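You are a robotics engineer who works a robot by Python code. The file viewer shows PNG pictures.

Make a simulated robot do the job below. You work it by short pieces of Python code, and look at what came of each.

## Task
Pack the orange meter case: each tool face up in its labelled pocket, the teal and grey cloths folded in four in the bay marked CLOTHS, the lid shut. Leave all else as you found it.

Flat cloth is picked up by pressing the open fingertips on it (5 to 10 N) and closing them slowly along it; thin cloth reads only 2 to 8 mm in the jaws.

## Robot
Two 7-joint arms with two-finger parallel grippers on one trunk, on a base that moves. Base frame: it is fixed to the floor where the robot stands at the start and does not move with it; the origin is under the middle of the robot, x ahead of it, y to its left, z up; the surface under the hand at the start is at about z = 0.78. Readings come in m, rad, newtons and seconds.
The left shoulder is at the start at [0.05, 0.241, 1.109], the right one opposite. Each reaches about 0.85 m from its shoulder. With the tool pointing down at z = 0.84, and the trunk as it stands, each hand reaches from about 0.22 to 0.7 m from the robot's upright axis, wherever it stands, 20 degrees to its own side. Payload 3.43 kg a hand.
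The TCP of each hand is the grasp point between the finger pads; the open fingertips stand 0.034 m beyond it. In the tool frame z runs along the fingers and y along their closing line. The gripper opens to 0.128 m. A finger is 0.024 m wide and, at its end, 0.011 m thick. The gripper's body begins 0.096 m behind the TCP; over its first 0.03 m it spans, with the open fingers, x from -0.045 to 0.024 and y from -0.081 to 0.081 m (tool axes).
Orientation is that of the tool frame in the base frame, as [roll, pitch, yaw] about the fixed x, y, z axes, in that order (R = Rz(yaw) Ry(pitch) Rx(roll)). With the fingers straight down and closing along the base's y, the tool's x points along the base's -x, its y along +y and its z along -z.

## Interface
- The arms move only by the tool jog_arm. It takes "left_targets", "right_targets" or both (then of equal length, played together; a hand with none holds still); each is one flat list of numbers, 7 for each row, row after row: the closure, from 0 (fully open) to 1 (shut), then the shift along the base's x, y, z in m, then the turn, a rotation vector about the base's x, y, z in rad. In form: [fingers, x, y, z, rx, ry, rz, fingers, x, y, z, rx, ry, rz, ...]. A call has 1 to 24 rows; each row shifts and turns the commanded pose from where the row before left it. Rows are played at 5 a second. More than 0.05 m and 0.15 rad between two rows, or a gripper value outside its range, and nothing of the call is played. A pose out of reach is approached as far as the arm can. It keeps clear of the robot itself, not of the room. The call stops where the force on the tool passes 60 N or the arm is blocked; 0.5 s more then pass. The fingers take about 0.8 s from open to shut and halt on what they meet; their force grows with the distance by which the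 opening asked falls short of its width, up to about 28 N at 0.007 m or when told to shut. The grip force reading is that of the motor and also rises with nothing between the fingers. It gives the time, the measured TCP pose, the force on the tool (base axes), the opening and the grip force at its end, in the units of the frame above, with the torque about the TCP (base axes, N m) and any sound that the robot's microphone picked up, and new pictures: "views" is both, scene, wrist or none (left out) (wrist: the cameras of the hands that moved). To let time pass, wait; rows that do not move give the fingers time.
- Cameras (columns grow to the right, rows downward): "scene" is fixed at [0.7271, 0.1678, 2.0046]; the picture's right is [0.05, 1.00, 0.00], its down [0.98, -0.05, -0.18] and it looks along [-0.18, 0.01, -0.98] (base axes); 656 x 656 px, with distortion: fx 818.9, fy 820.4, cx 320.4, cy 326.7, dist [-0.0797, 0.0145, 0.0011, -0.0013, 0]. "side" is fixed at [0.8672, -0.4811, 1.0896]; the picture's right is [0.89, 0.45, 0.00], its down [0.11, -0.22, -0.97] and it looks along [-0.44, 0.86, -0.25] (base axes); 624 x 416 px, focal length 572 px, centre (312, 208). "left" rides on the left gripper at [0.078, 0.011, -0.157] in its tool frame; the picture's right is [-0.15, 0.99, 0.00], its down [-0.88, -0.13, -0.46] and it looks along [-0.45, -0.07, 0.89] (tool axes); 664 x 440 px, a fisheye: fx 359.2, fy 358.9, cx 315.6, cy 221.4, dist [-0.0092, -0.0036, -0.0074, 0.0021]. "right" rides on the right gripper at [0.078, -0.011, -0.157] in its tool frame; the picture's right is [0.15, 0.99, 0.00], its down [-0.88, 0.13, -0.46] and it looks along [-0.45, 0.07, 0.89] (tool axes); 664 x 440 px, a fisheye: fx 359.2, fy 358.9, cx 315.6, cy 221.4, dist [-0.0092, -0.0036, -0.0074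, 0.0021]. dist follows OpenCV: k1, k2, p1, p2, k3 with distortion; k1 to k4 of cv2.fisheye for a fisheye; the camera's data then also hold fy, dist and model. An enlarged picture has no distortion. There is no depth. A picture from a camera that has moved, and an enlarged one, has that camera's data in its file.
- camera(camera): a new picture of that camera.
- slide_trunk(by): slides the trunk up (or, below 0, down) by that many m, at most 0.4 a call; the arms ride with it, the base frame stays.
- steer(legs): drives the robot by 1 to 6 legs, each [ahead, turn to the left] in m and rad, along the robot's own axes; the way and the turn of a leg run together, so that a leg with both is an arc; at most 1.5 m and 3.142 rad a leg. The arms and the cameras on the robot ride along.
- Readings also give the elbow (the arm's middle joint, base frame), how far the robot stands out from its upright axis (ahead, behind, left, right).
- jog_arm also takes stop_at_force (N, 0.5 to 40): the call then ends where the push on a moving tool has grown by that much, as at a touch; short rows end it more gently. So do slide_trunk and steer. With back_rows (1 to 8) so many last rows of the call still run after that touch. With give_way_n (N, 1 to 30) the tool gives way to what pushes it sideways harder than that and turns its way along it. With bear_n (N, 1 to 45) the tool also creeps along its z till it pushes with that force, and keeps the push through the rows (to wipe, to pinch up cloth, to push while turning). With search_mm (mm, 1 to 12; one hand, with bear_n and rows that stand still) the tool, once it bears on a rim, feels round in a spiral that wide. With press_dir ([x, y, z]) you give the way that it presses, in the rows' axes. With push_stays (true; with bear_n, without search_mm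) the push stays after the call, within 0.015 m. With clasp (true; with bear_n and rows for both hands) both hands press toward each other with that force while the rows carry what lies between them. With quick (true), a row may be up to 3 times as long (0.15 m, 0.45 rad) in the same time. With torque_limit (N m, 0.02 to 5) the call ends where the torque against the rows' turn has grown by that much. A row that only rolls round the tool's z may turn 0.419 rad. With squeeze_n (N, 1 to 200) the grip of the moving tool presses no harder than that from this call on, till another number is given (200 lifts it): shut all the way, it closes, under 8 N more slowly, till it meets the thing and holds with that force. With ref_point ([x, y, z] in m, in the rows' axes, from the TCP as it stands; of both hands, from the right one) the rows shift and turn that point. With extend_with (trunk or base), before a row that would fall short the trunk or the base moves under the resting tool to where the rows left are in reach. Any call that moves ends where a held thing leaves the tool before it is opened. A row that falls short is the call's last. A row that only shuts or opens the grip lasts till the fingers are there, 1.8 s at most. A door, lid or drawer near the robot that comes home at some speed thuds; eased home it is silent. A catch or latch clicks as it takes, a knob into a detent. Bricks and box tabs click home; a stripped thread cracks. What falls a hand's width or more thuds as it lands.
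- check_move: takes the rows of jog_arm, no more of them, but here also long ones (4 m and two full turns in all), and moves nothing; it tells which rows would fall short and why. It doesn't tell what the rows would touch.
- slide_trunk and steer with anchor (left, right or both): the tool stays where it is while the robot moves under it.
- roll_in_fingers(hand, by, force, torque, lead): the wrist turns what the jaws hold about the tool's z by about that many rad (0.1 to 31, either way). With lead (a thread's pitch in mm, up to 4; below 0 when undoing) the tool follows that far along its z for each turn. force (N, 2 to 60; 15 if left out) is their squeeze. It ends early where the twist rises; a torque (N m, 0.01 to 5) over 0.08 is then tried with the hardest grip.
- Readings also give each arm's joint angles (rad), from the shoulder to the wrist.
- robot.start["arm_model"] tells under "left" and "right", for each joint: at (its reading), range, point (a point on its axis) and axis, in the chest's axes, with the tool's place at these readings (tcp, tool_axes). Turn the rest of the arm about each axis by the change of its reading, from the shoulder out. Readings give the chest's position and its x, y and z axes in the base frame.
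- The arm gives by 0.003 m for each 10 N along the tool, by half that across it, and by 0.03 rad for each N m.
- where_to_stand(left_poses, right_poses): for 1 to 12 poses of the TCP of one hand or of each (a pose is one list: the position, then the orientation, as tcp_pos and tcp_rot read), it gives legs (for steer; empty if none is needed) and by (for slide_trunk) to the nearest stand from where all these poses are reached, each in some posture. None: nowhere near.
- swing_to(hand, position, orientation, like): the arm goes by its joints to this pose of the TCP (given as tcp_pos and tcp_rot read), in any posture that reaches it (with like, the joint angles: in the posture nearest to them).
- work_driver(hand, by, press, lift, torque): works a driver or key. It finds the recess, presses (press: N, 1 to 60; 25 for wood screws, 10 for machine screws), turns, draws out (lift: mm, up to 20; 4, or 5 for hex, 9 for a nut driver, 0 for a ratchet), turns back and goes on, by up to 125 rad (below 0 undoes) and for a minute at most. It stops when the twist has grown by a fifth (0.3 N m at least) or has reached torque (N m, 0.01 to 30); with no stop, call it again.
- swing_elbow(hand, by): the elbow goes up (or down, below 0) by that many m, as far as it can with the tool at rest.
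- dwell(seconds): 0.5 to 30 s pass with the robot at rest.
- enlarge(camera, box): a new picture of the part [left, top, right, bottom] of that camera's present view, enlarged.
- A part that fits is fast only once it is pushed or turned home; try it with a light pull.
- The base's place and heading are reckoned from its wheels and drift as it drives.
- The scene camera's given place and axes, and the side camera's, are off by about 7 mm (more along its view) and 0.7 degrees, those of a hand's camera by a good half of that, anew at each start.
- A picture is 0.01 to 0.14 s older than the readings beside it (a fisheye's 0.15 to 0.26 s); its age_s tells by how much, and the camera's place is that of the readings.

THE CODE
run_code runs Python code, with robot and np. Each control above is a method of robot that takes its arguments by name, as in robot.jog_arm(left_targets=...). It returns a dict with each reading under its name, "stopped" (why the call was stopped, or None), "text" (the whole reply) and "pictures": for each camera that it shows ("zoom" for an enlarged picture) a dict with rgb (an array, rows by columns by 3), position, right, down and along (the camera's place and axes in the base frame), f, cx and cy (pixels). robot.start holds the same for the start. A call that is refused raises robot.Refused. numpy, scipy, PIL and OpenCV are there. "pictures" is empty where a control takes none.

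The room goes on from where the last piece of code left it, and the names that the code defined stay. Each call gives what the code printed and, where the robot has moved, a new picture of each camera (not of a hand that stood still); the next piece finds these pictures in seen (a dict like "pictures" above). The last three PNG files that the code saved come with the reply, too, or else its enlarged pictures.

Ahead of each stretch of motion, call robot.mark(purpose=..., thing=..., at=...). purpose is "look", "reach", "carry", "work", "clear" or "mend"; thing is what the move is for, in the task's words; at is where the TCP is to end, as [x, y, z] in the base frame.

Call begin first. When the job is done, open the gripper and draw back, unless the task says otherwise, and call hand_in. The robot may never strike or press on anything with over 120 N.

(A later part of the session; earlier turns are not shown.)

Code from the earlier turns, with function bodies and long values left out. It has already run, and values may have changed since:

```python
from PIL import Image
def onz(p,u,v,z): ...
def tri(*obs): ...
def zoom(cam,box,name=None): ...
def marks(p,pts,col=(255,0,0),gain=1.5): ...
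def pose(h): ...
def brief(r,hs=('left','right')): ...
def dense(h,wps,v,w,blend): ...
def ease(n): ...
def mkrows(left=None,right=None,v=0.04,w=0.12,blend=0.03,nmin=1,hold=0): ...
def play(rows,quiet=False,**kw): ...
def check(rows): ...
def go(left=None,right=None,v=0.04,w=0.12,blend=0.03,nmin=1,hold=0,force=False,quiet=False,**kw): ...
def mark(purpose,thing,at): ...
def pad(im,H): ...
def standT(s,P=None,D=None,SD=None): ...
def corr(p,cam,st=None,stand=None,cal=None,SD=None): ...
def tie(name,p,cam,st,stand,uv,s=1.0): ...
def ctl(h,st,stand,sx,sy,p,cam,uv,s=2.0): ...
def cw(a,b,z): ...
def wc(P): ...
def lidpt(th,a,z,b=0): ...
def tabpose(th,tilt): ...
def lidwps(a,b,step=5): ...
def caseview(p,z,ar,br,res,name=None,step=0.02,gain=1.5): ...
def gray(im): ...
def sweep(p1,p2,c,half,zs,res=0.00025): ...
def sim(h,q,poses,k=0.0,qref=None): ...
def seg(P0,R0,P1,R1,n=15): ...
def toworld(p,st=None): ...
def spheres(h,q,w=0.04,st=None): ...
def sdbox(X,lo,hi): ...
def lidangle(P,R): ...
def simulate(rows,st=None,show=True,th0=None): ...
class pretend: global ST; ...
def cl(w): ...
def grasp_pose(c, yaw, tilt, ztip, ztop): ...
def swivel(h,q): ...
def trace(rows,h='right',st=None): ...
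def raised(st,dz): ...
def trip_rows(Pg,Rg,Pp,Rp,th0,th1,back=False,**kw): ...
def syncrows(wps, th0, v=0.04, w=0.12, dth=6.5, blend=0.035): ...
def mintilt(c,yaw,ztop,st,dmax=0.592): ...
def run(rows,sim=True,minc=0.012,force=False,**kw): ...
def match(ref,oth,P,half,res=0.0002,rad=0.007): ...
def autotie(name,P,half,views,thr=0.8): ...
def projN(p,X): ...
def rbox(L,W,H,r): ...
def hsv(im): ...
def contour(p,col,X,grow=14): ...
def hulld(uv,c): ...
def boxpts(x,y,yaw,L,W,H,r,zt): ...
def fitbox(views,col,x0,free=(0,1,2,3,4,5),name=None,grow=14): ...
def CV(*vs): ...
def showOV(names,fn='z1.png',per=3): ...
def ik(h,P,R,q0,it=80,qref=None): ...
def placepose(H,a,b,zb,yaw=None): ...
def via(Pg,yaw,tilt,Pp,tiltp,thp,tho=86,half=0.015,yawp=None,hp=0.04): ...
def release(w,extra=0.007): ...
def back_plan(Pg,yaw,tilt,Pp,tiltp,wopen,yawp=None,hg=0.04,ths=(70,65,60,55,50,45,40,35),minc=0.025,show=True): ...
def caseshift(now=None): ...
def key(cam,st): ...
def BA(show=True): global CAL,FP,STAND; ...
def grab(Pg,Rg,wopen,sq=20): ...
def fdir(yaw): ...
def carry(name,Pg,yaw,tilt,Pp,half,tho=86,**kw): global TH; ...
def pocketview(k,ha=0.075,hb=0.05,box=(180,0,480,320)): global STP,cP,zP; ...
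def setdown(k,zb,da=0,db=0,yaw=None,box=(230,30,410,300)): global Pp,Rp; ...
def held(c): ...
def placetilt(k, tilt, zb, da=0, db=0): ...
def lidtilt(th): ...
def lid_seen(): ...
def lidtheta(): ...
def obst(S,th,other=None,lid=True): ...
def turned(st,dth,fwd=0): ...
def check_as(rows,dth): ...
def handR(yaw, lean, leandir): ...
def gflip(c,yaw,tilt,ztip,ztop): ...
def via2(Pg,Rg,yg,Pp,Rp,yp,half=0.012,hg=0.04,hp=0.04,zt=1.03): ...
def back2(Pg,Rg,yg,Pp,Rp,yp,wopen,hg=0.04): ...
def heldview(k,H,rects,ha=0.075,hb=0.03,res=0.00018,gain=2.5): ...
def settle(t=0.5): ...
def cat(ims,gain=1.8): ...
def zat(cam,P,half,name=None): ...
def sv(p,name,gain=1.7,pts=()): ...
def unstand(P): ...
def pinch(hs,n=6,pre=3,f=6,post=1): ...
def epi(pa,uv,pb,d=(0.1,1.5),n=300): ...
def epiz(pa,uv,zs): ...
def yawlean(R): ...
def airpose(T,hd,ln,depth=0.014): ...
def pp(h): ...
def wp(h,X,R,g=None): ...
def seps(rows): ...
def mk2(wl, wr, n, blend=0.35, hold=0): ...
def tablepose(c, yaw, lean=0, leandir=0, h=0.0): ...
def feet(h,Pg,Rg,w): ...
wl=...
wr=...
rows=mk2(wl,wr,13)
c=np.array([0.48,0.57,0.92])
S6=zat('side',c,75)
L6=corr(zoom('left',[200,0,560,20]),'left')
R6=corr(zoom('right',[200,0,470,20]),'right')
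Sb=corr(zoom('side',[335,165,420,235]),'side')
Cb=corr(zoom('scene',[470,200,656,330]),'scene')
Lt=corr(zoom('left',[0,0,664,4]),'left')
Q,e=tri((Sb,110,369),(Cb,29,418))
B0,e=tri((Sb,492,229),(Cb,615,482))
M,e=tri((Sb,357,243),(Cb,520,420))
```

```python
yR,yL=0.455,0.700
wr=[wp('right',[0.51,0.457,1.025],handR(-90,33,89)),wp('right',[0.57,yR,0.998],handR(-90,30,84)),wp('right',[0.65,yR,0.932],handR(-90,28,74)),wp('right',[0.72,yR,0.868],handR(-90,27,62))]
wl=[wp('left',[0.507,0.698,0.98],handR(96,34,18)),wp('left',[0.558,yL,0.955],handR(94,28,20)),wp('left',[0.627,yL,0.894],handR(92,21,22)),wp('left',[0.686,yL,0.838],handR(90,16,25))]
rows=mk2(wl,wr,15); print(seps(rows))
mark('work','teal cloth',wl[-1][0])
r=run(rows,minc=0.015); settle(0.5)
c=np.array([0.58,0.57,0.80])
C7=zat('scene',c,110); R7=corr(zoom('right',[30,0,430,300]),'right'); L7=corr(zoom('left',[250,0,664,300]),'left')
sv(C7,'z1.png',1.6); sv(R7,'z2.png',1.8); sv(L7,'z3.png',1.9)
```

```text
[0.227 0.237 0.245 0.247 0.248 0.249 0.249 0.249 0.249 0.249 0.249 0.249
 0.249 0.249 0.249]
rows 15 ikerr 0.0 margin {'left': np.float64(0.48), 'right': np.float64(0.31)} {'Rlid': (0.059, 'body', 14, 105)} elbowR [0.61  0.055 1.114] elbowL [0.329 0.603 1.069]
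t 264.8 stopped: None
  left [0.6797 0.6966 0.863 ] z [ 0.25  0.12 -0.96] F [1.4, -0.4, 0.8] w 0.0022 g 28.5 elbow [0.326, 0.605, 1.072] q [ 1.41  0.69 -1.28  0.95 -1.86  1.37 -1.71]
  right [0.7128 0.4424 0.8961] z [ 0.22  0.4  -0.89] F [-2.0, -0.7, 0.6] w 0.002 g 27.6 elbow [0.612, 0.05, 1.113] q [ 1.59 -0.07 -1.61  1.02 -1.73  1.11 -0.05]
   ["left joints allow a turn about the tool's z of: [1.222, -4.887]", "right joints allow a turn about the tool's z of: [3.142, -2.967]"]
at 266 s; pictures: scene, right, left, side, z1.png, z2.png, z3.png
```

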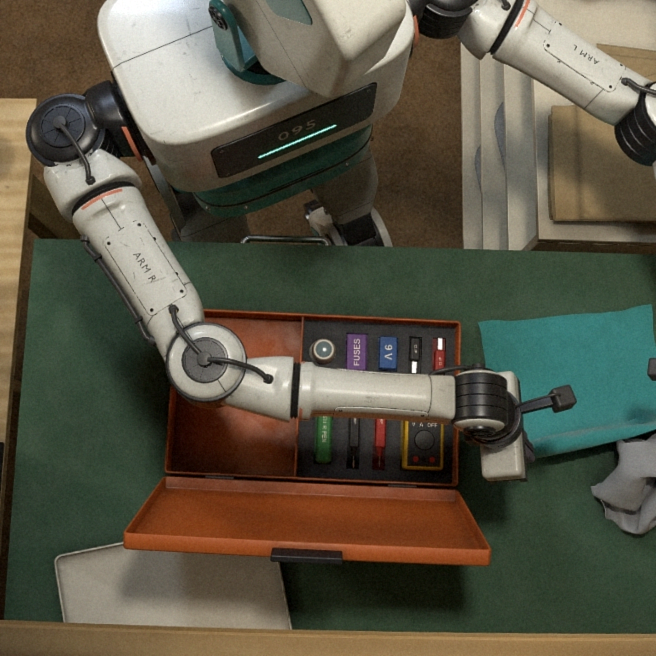

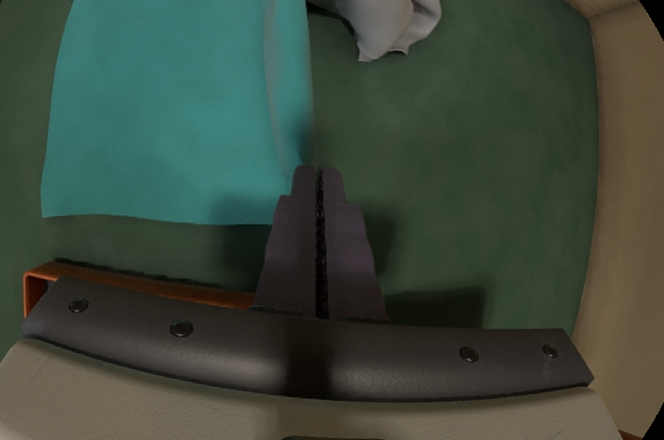

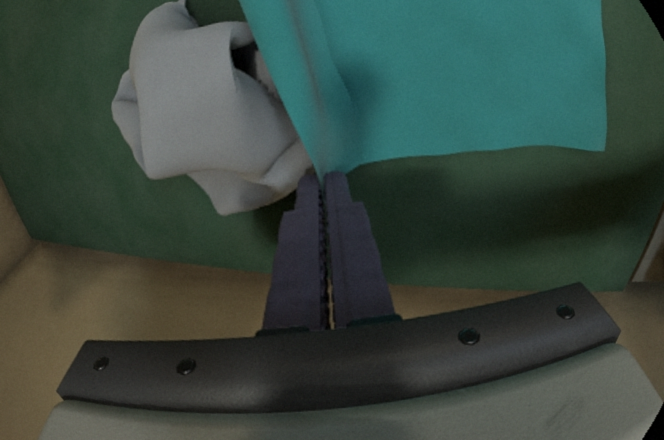

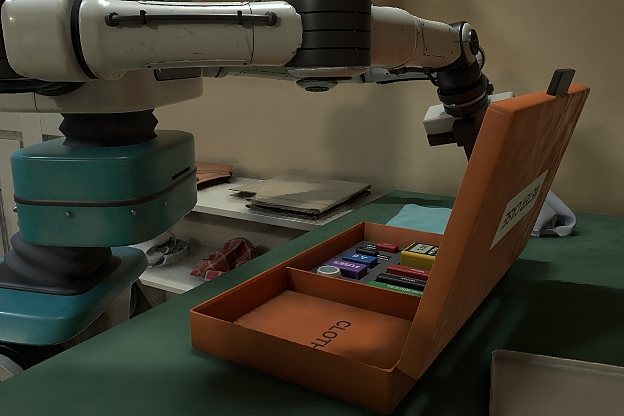

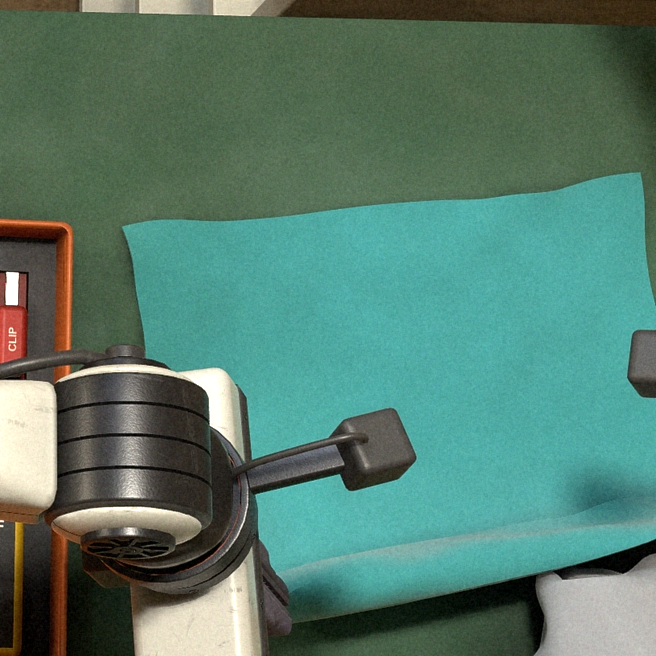

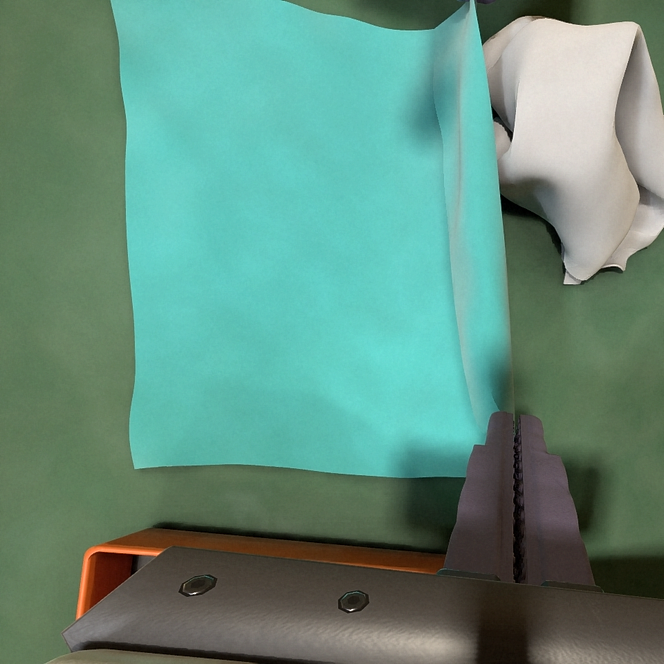

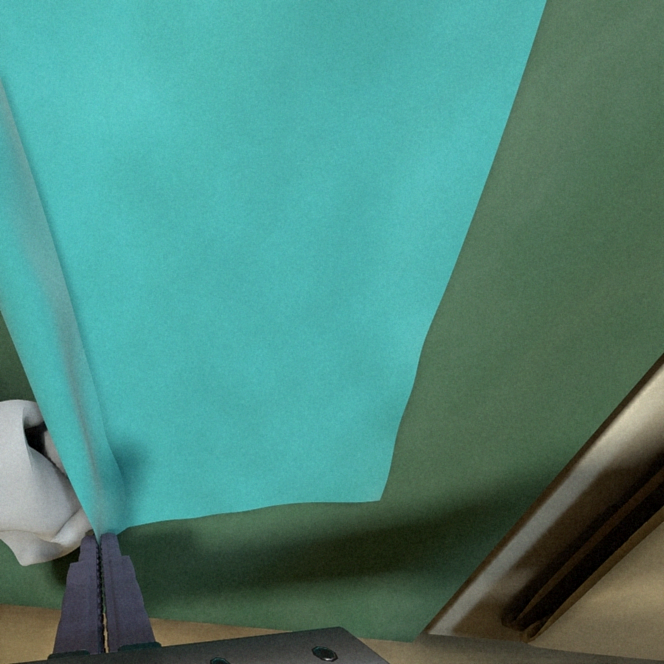

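```python
zc=0.783
print('Q',tri((C7,123,226),(R7,135,469)),onz(C7,123,226,zc),onz(R7,135,469,zc))
print('B0',tri((C7,640,172),(L7,380,500)),onz(C7,640,172,zc),onz(L7,380,500,zc))
print('right side',[onz(R7,*uv,zc).round(3) for uv in((230,465),(350,475),(460,477))])
print('left side',[onz(L7,*uv,zc).round(3) for uv in((300,502),(200,516))],[onz(C7,*uv,zc).round(3) for uv in((645,260),(655,310))])
print('hem',[onz(C7,*uv,zc).round(3) for uv in((220,219),(380,204),(530,195))])
L7b=corr(zoom('left',[270,90,390,210]),'left'); R7b=corr(zoom('right',[230,0,380,4]),'right')
sv(L7b,'z1.png',2.2); sv(R7b,'z2.png',1.8)
```

```text
Q (array([0.5188, 0.4212, 0.7851]), [0.0001, 0.0001]) [0.5183 0.4218 0.783 ] [0.5177 0.4209 0.783 ]
B0 (array([0.5011, 0.6933, 0.7883]), [0.0011, 0.0011]) [0.5    0.6968 0.783 ] [0.4981 0.6944 0.783 ]
right side [array([0.565, 0.426, 0.783]), array([0.633, 0.424, 0.783]), array([0.706, 0.427, 0.783])]
left side [array([0.545, 0.692, 0.783]), array([0.613, 0.699, 0.783])] [array([0.547, 0.694, 0.783]), array([0.574, 0.697, 0.783])]
hem [array([0.517, 0.473, 0.783]), array([0.512, 0.558, 0.783]), array([0.51 , 0.637, 0.783])]
at 266 s; pictures: z1.png, z2.png
```

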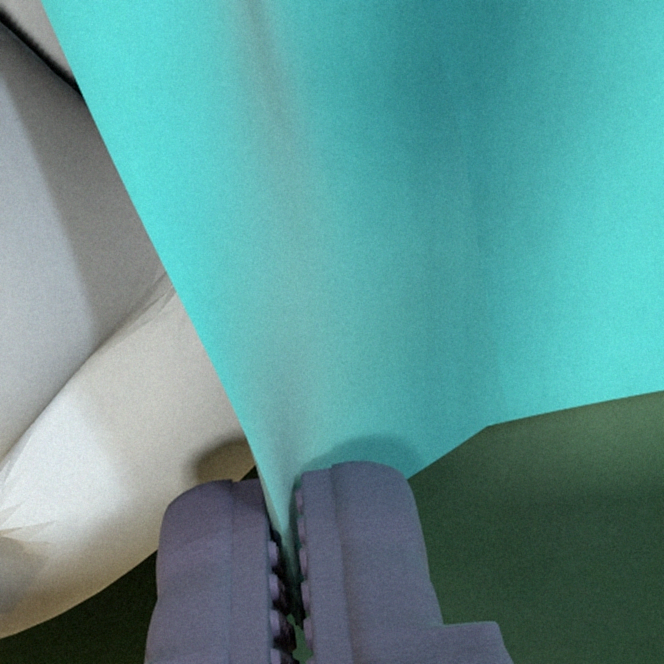

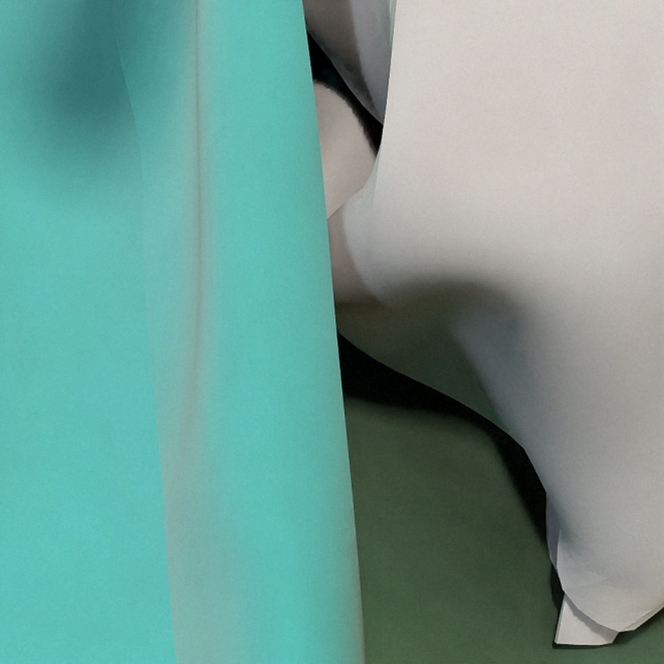

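```python
wr=[wp('right',[0.66,0.447,0.882],handR(-88,24,72)),wp('right',[0.59,0.440,0.862],handR(-83,21,88)),wp('right',[0.530,0.437,0.822],handR(-78,18,105))]
wl=[wp('left',[0.645,0.693,0.853],handR(91,8,30)),wp('left',[0.59,0.687,0.845],handR(92,3,150)),wp('left',[0.540,0.684,0.826],handR(93,14,178))]
rows=mk2(wl,wr,10); print(seps(rows))
mark('work','teal cloth',wl[-1][0])
r=run(rows,minc=0.015); settle(0.5)
C7=zat('scene',c,110); R7=corr(zoom('right',[220,60,440,280]),'right'); L7=corr(zoom('left',[220,60,440,280]),'left'); S7=zat('side',np.array([0.53,0.6,0.8]),45)
Image.fromarray(cat([marks(C7,[],gain=1.6),marks(S7,[],gain=1.8)])).save('z1.png'); sv(R7,'z2.png',2.0); sv(L7,'z3.png',2.0)
```

```text
[0.249 0.248 0.248 0.248 0.248 0.247 0.247 0.247 0.247 0.247]
rows 10 ikerr 0.0 margin {'left': np.float64(0.25), 'right': np.float64(0.27)} {} elbowR [0.603 0.064 1.091] elbowL [0.312 0.616 1.099]
t 268.1 stopped: None
  left [0.5468 0.6843 0.8509] z [-0.25  0.   -0.97] F [0.5, 1.0, -0.1] w 0.0022 g 28.0 elbow [0.313, 0.613, 1.076] q [ 1.43  0.74 -1.37  0.97 -1.76  1.84 -1.7 ]
  right [0.532  0.4279 0.8525] z [-0.08  0.3  -0.95] F [-0.2, -0.2, 1.0] w 0.002 g 28.2 elbow [0.605, 0.062, 1.091] q [ 1.52 -0.12 -1.61  1.32 -1.61  1.21  0.04]
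   ["left joints allow a turn about the tool's z of: [1.222, -4.712]", "right joints allow a turn about the tool's z of: [2.967, -2.967]"]
at 269 s; pictures: scene, right, left, side, z1.png, z2.png, z3.png
```

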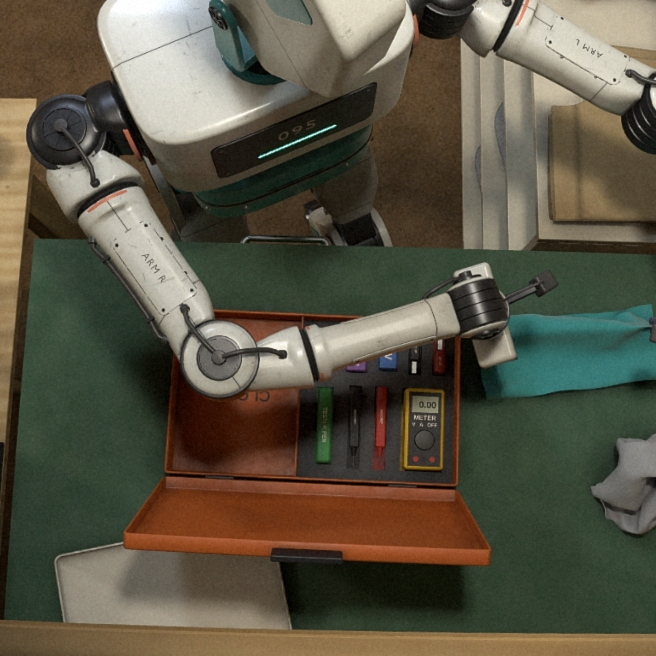

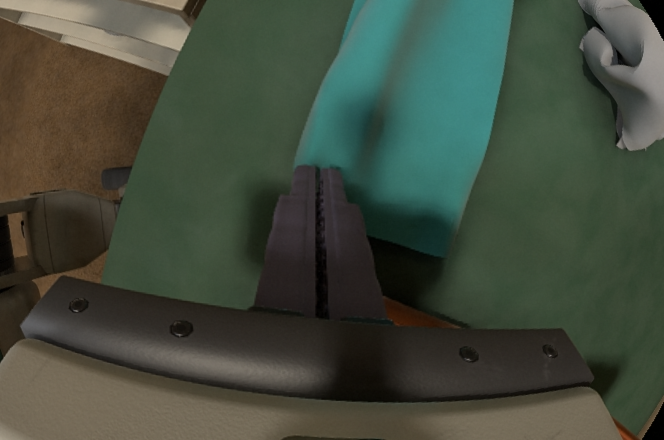

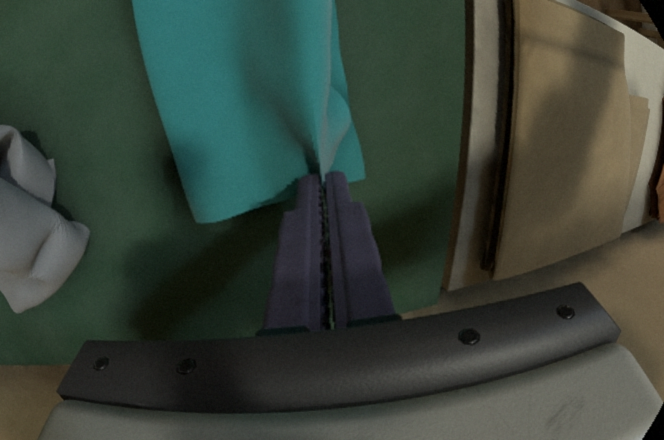

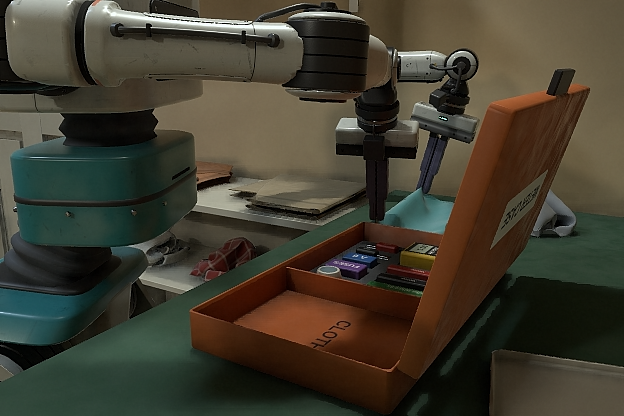

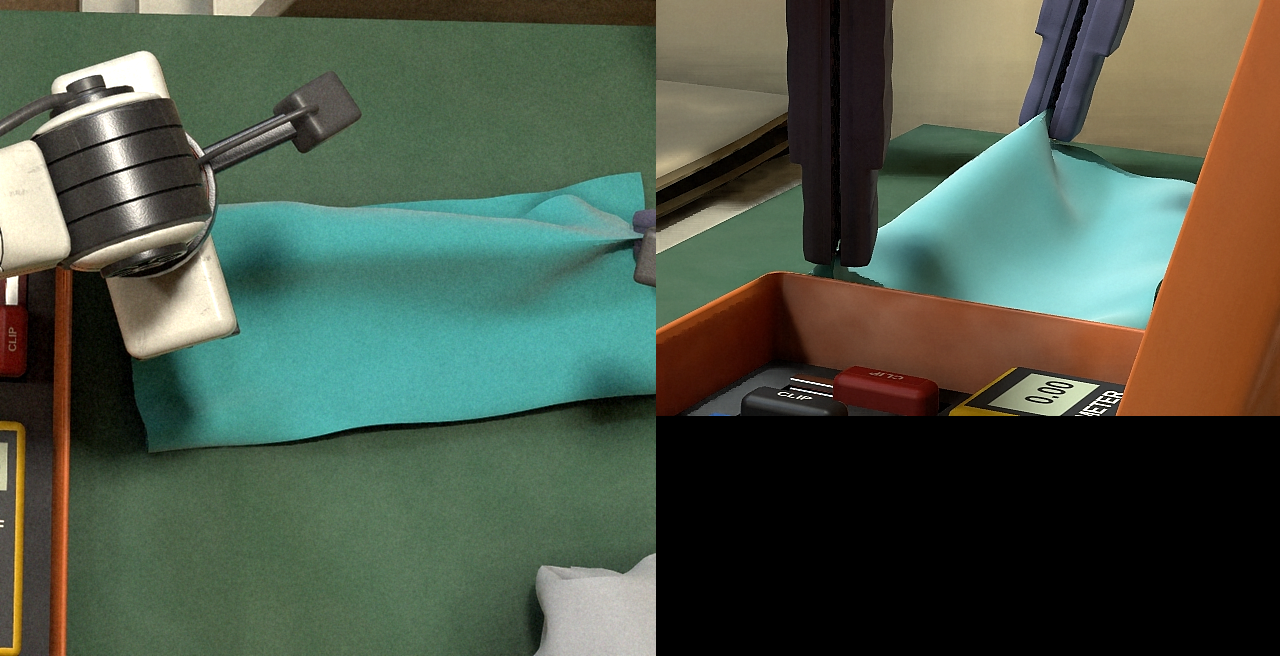

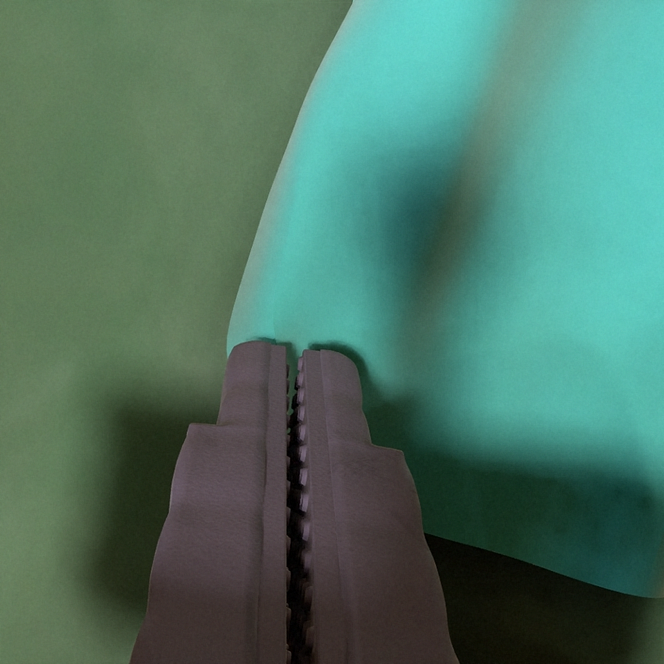

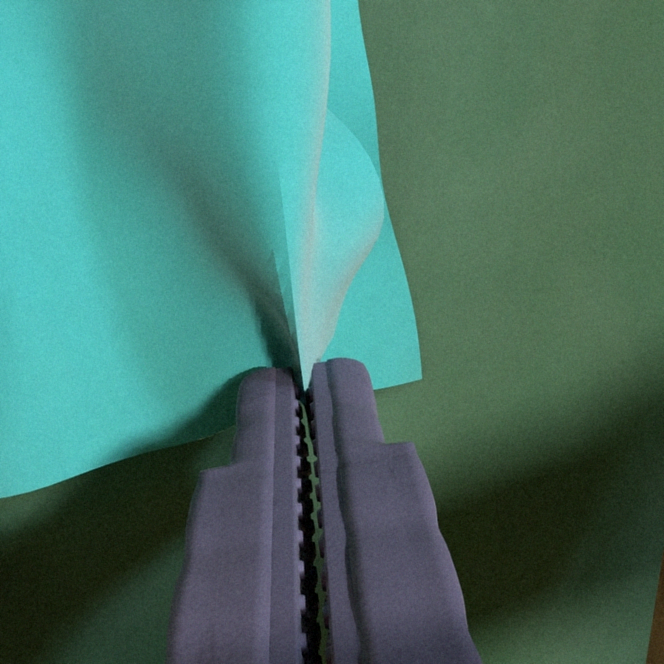

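```python
wl=[wp('left',[0.535,0.684,0.848],handR(93,15,178)),wp('left',[0.524,0.683,0.850],handR(93,17,178))]
rows=mk2(wl,None,3); print(seps(rows))
r=run(rows,minc=0.015); settle(0.5)
C7=zat('scene',np.array([0.55,0.64,0.8]),55); R7=corr(zoom('right',[300,0,500,4]),'right'); L7=corr(zoom('left',[220,60,440,280]),'left'); S7=zat('side',np.array([0.53,0.66,0.81]),28)
Image.fromarray(cat([marks(C7,[],gain=1.6),marks(S7,[],gain=1.8)])).save('z1.png'); sv(R7,'z2.png',2.0); sv(L7,'z3.png',2.0)
```

```text
[0.247 0.248 0.247]
rows 3 ikerr 0.0 margin {'left': np.float64(0.19)} {} elbowR [0.605 0.062 1.091] elbowL [0.308 0.618 1.117]
t 269.8 stopped: None
  left [0.5311 0.6824 0.8751] z [-0.29  0.01 -0.96] F [0.3, 1.0, 0.4] w 0.0022 g 28.2 elbow [0.305, 0.619, 1.085] q [ 1.46  0.77 -1.37  1.03 -1.75  1.92 -1.67]
   ["left joints allow a turn about the tool's z of: [1.222, -4.712]"]
at 271 s; pictures: scene, left, side, z1.png, z2.png, z3.png
```

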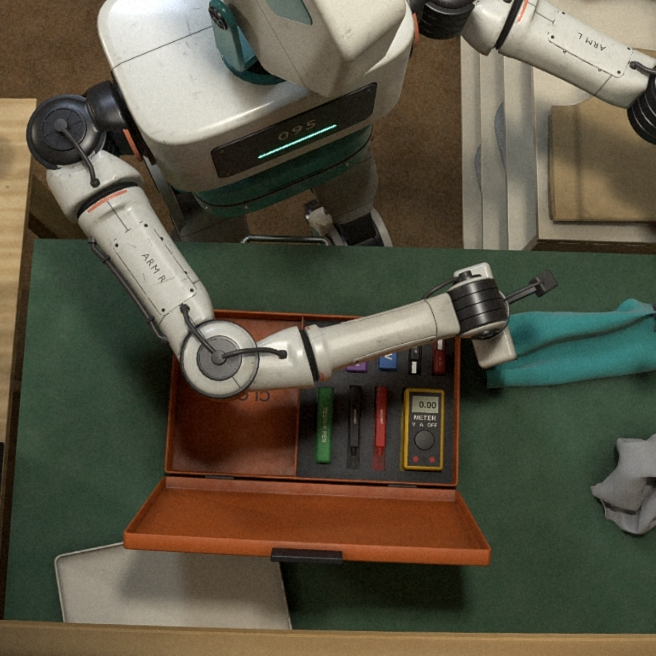

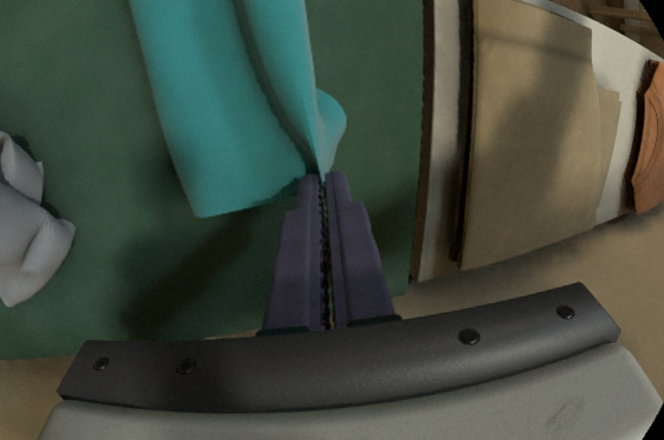

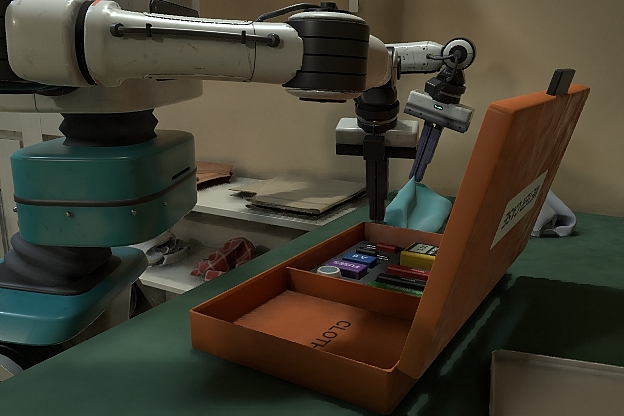

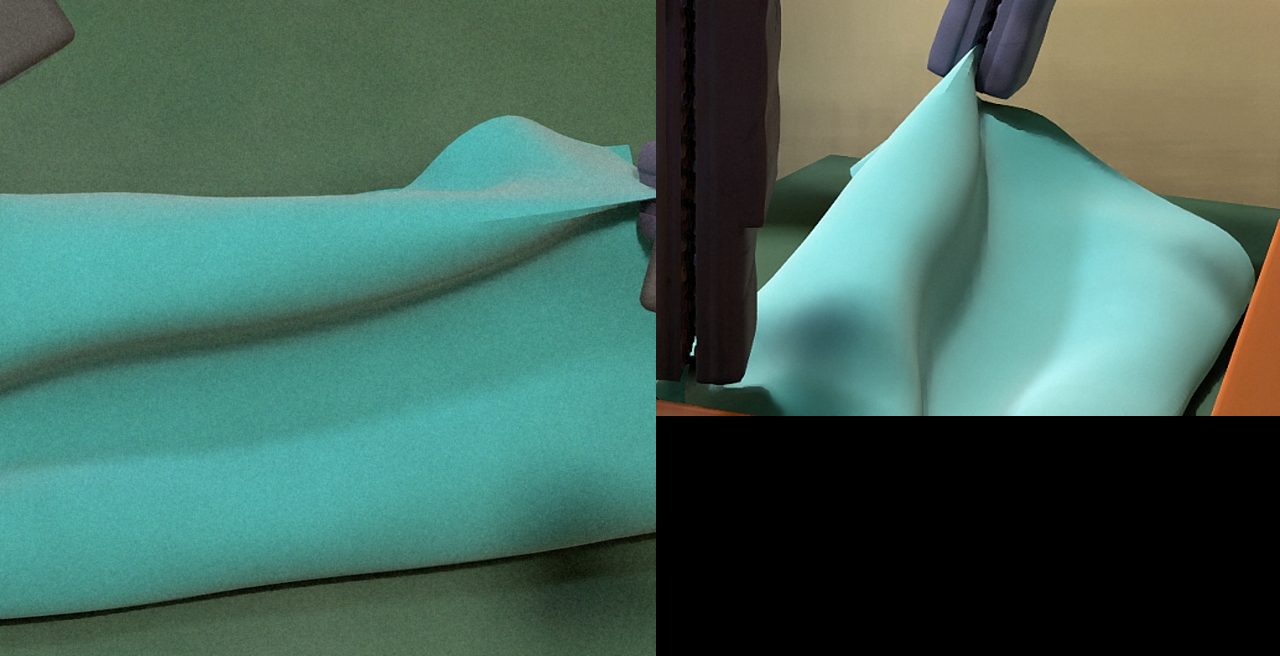

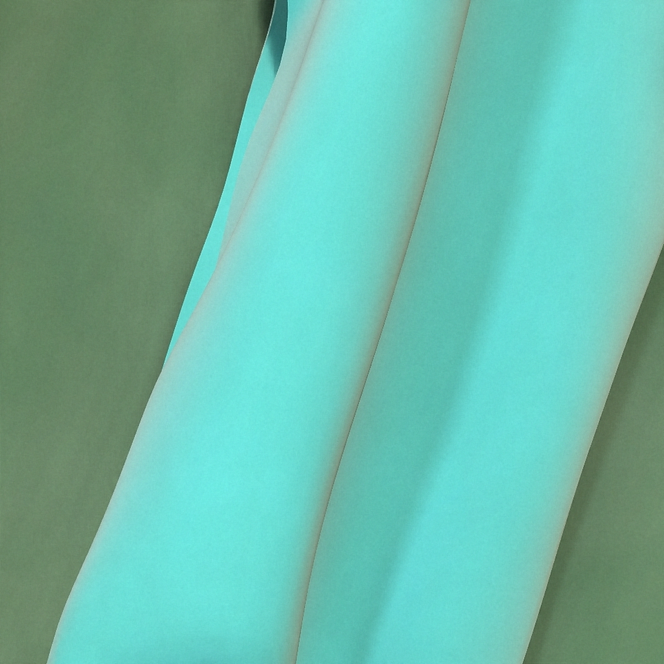

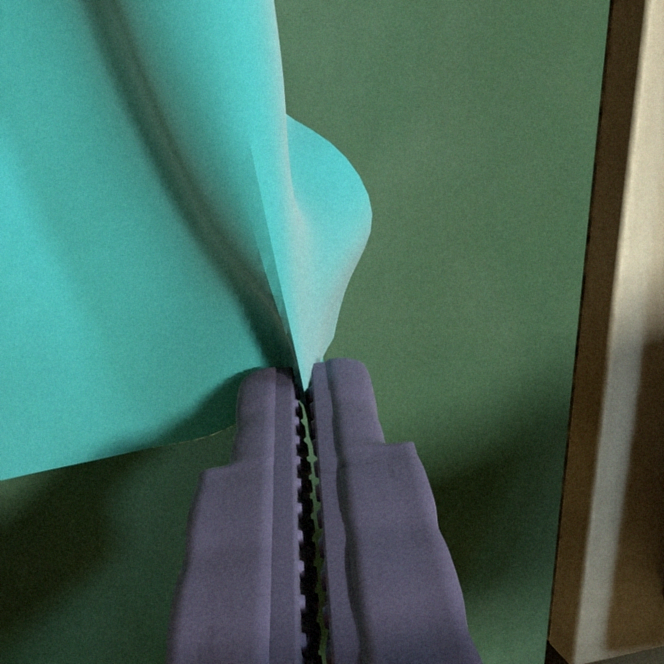

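```python
wl=[wp('left',[0.513,0.684,0.835],handR(93,16,178)),wp('left',[0.526,0.684,0.824],handR(93,15,178)),wp('left',[0.543,0.685,0.811],handR(93,11,178)),wp('left',[0.553,0.685,0.797],handR(93,6,178))]
wr=[wp('right',[0.517,0.437,0.812],handR(-78,18,105)),wp('right',[0.519,0.437,0.803],handR(-78,18,105)),wp('right',[0.525,0.438,0.796],handR(-78,18,103)),wp('right',[0.530,0.439,0.791],handR(-78,18,102))]
rows=mk2(wl,wr,8); print(seps(rows))
r=run(rows,minc=0.015); settle(0.5)
C7=zat('scene',np.array([0.57,0.57,0.8]),110); R7=corr(zoom('right',[220,20,480,280]),'right'); L7=corr(zoom('left',[180,20,440,280]),'left'); S7=zat('side',np.array([0.55,0.62,0.80]),38)
Image.fromarray(cat([marks(C7,[],gain=1.6),marks(S7,[],gain=1.8)])).save('z1.png'); sv(R7,'z2.png',2.0); sv(L7,'z3.png',2.0)
```

```text
[0.247 0.248 0.248 0.248 0.248 0.248 0.247 0.247]
rows 8 ikerr 0.0 margin {'left': np.float64(0.16), 'right': np.float64(0.26)} {} elbowR [0.6   0.067 1.076] elbowL [0.29  0.627 1.101]
t 272.6 stopped: None
  left [0.5554 0.6846 0.8236] z [-0.11  0.01 -0.99] F [-1.7, 0.5, 2.1] w 0.0022 g 28.0 elbow [0.286, 0.625, 1.063] q [ 1.35  0.83 -1.34  1.1  -1.76  1.67 -1.65]
  right [0.53   0.4291 0.8243] z [-0.07  0.3  -0.95] F [-5.1, -0.5, 5.8] w 0.002 g 27.5 elbow [0.602, 0.064, 1.077] q [ 1.48 -0.13 -1.65  1.31 -1.65  1.16  0.04]
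   ["left joints allow a turn about the tool's z of: [1.222, -4.712]", "right joints allow a turn about the tool's z of: [2.967, -2.967]"]
at 273 s; pictures: scene, right, left, side, z1.png, z2.png, z3.png
```

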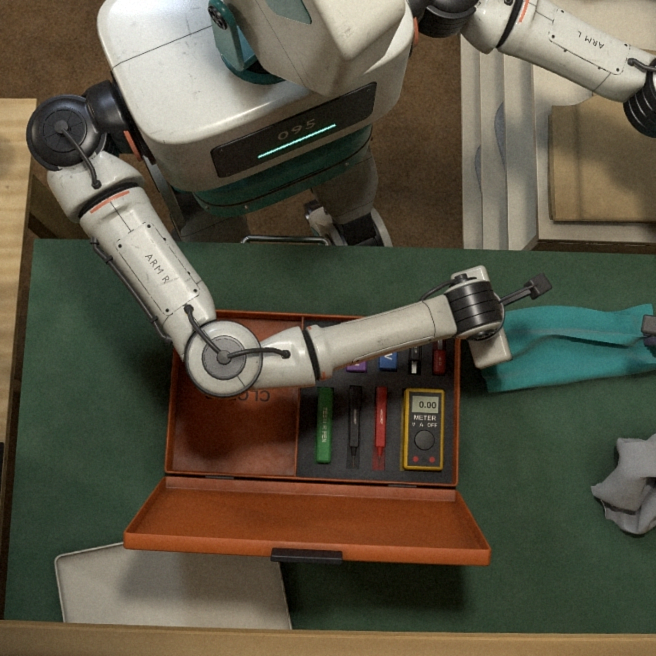

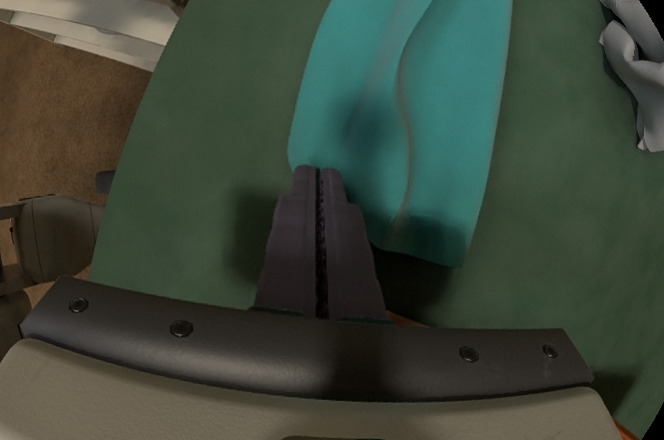

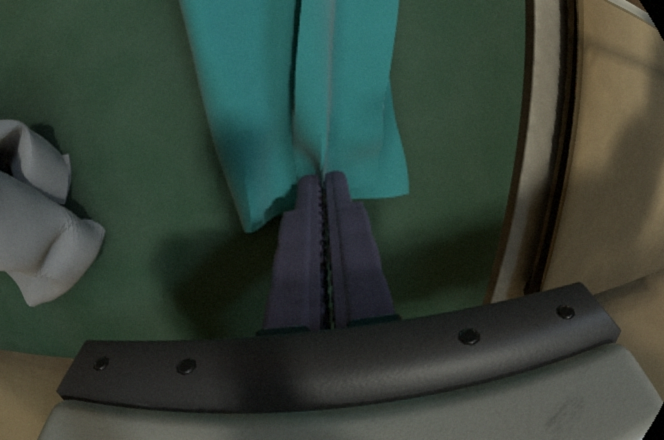

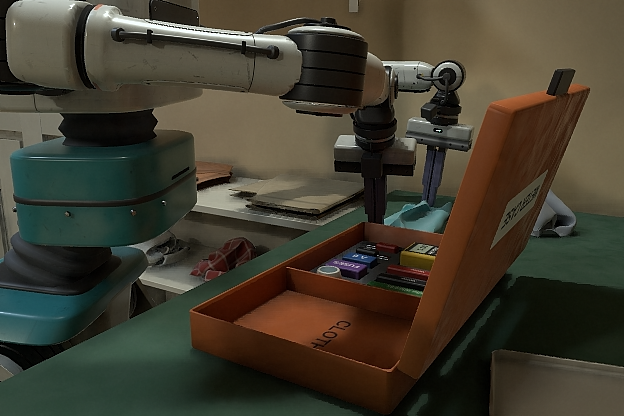

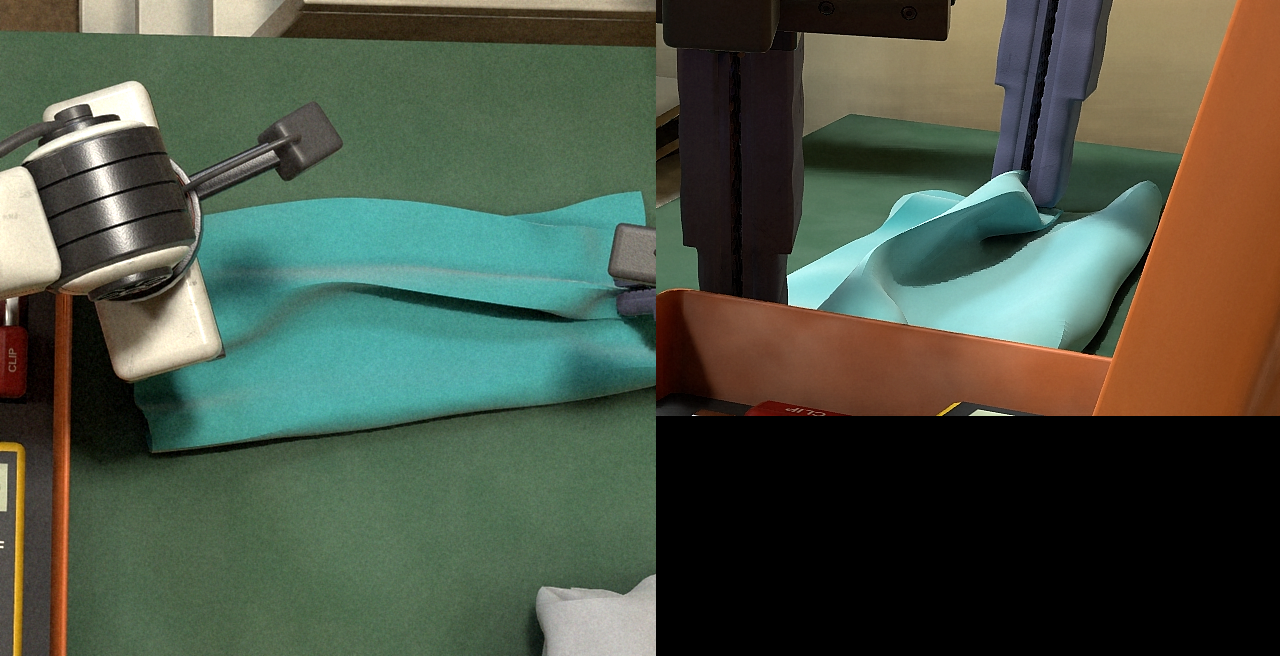

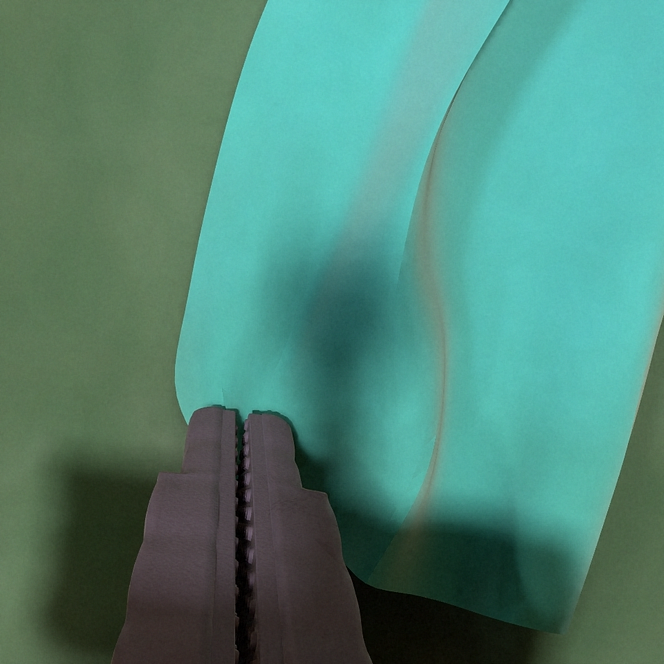

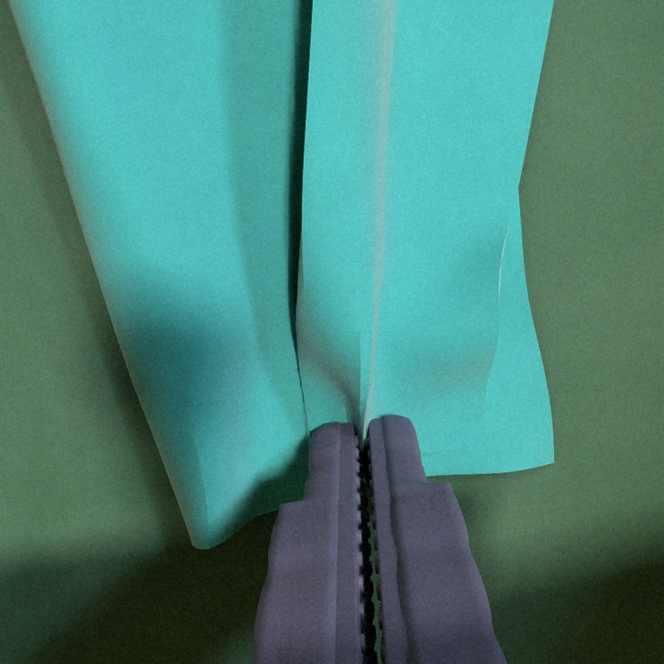

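```python
wl=[wp('left',[0.595,0.686,0.842],handR(92,3,120)),wp('left',[0.660,0.690,0.842],handR(91,10,35)),wp('left',[0.697,0.690,0.803],handR(91,13,40))]
wr=[wp('right',[0.595,0.442,0.858],handR(-83,20,92)),wp('right',[0.695,0.447,0.862],handR(-88,24,72)),wp('right',[0.730,0.446,0.812],handR(-88,25,66))]
rows=mk2(wl,wr,11); print(seps(rows))
mark('mend','teal cloth',wl[-1][0])
r=run(rows,minc=0.015); settle(0.5)
C7=zat('scene',np.array([0.60,0.57,0.8]),110); R7=corr(zoom('right',[30,0,430,300]),'right'); L7=corr(zoom('left',[250,0,664,300]),'left')
sv(C7,'z1.png',1.6); sv(R7,'z2.png',1.8); sv(L7,'z3.png',1.9)
```

```text
[0.247 0.246 0.245 0.245 0.244 0.245 0.245 0.246 0.246 0.246 0.246]
rows 11 ikerr 0.0 margin {'left': np.float64(0.34), 'right': np.float64(0.27)} {'Rlid': (0.029, 'body', 10, 105)} elbowR [0.607 0.056 1.082] elbowL [0.361 0.578 1.068]
t 275.7 stopped: None
  left [0.6929 0.6861 0.8287] z [ 0.17  0.15 -0.97] F [-0.2, 0.0, 2.8] w 0.0022 g 27.9 elbow [0.36, 0.579, 1.064] q [ 1.4   0.55 -1.33  0.77 -1.9   1.37 -1.72]
  right [0.7258 0.4335 0.8385] z [ 0.18  0.38 -0.91] F [-2.4, 0.3, 1.4] w 0.002 g 27.6 elbow [0.609, 0.054, 1.081] q [ 1.49 -0.09 -1.64  0.91 -1.71  1.06 -0.19]
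   ["left joints allow a turn about the tool's z of: [1.222, -4.712]", "right joints allow a turn about the tool's z of: [3.142, -2.793]"]
at 276 s; pictures: scene, right, left, side, z1.png, z2.png, z3.png
```

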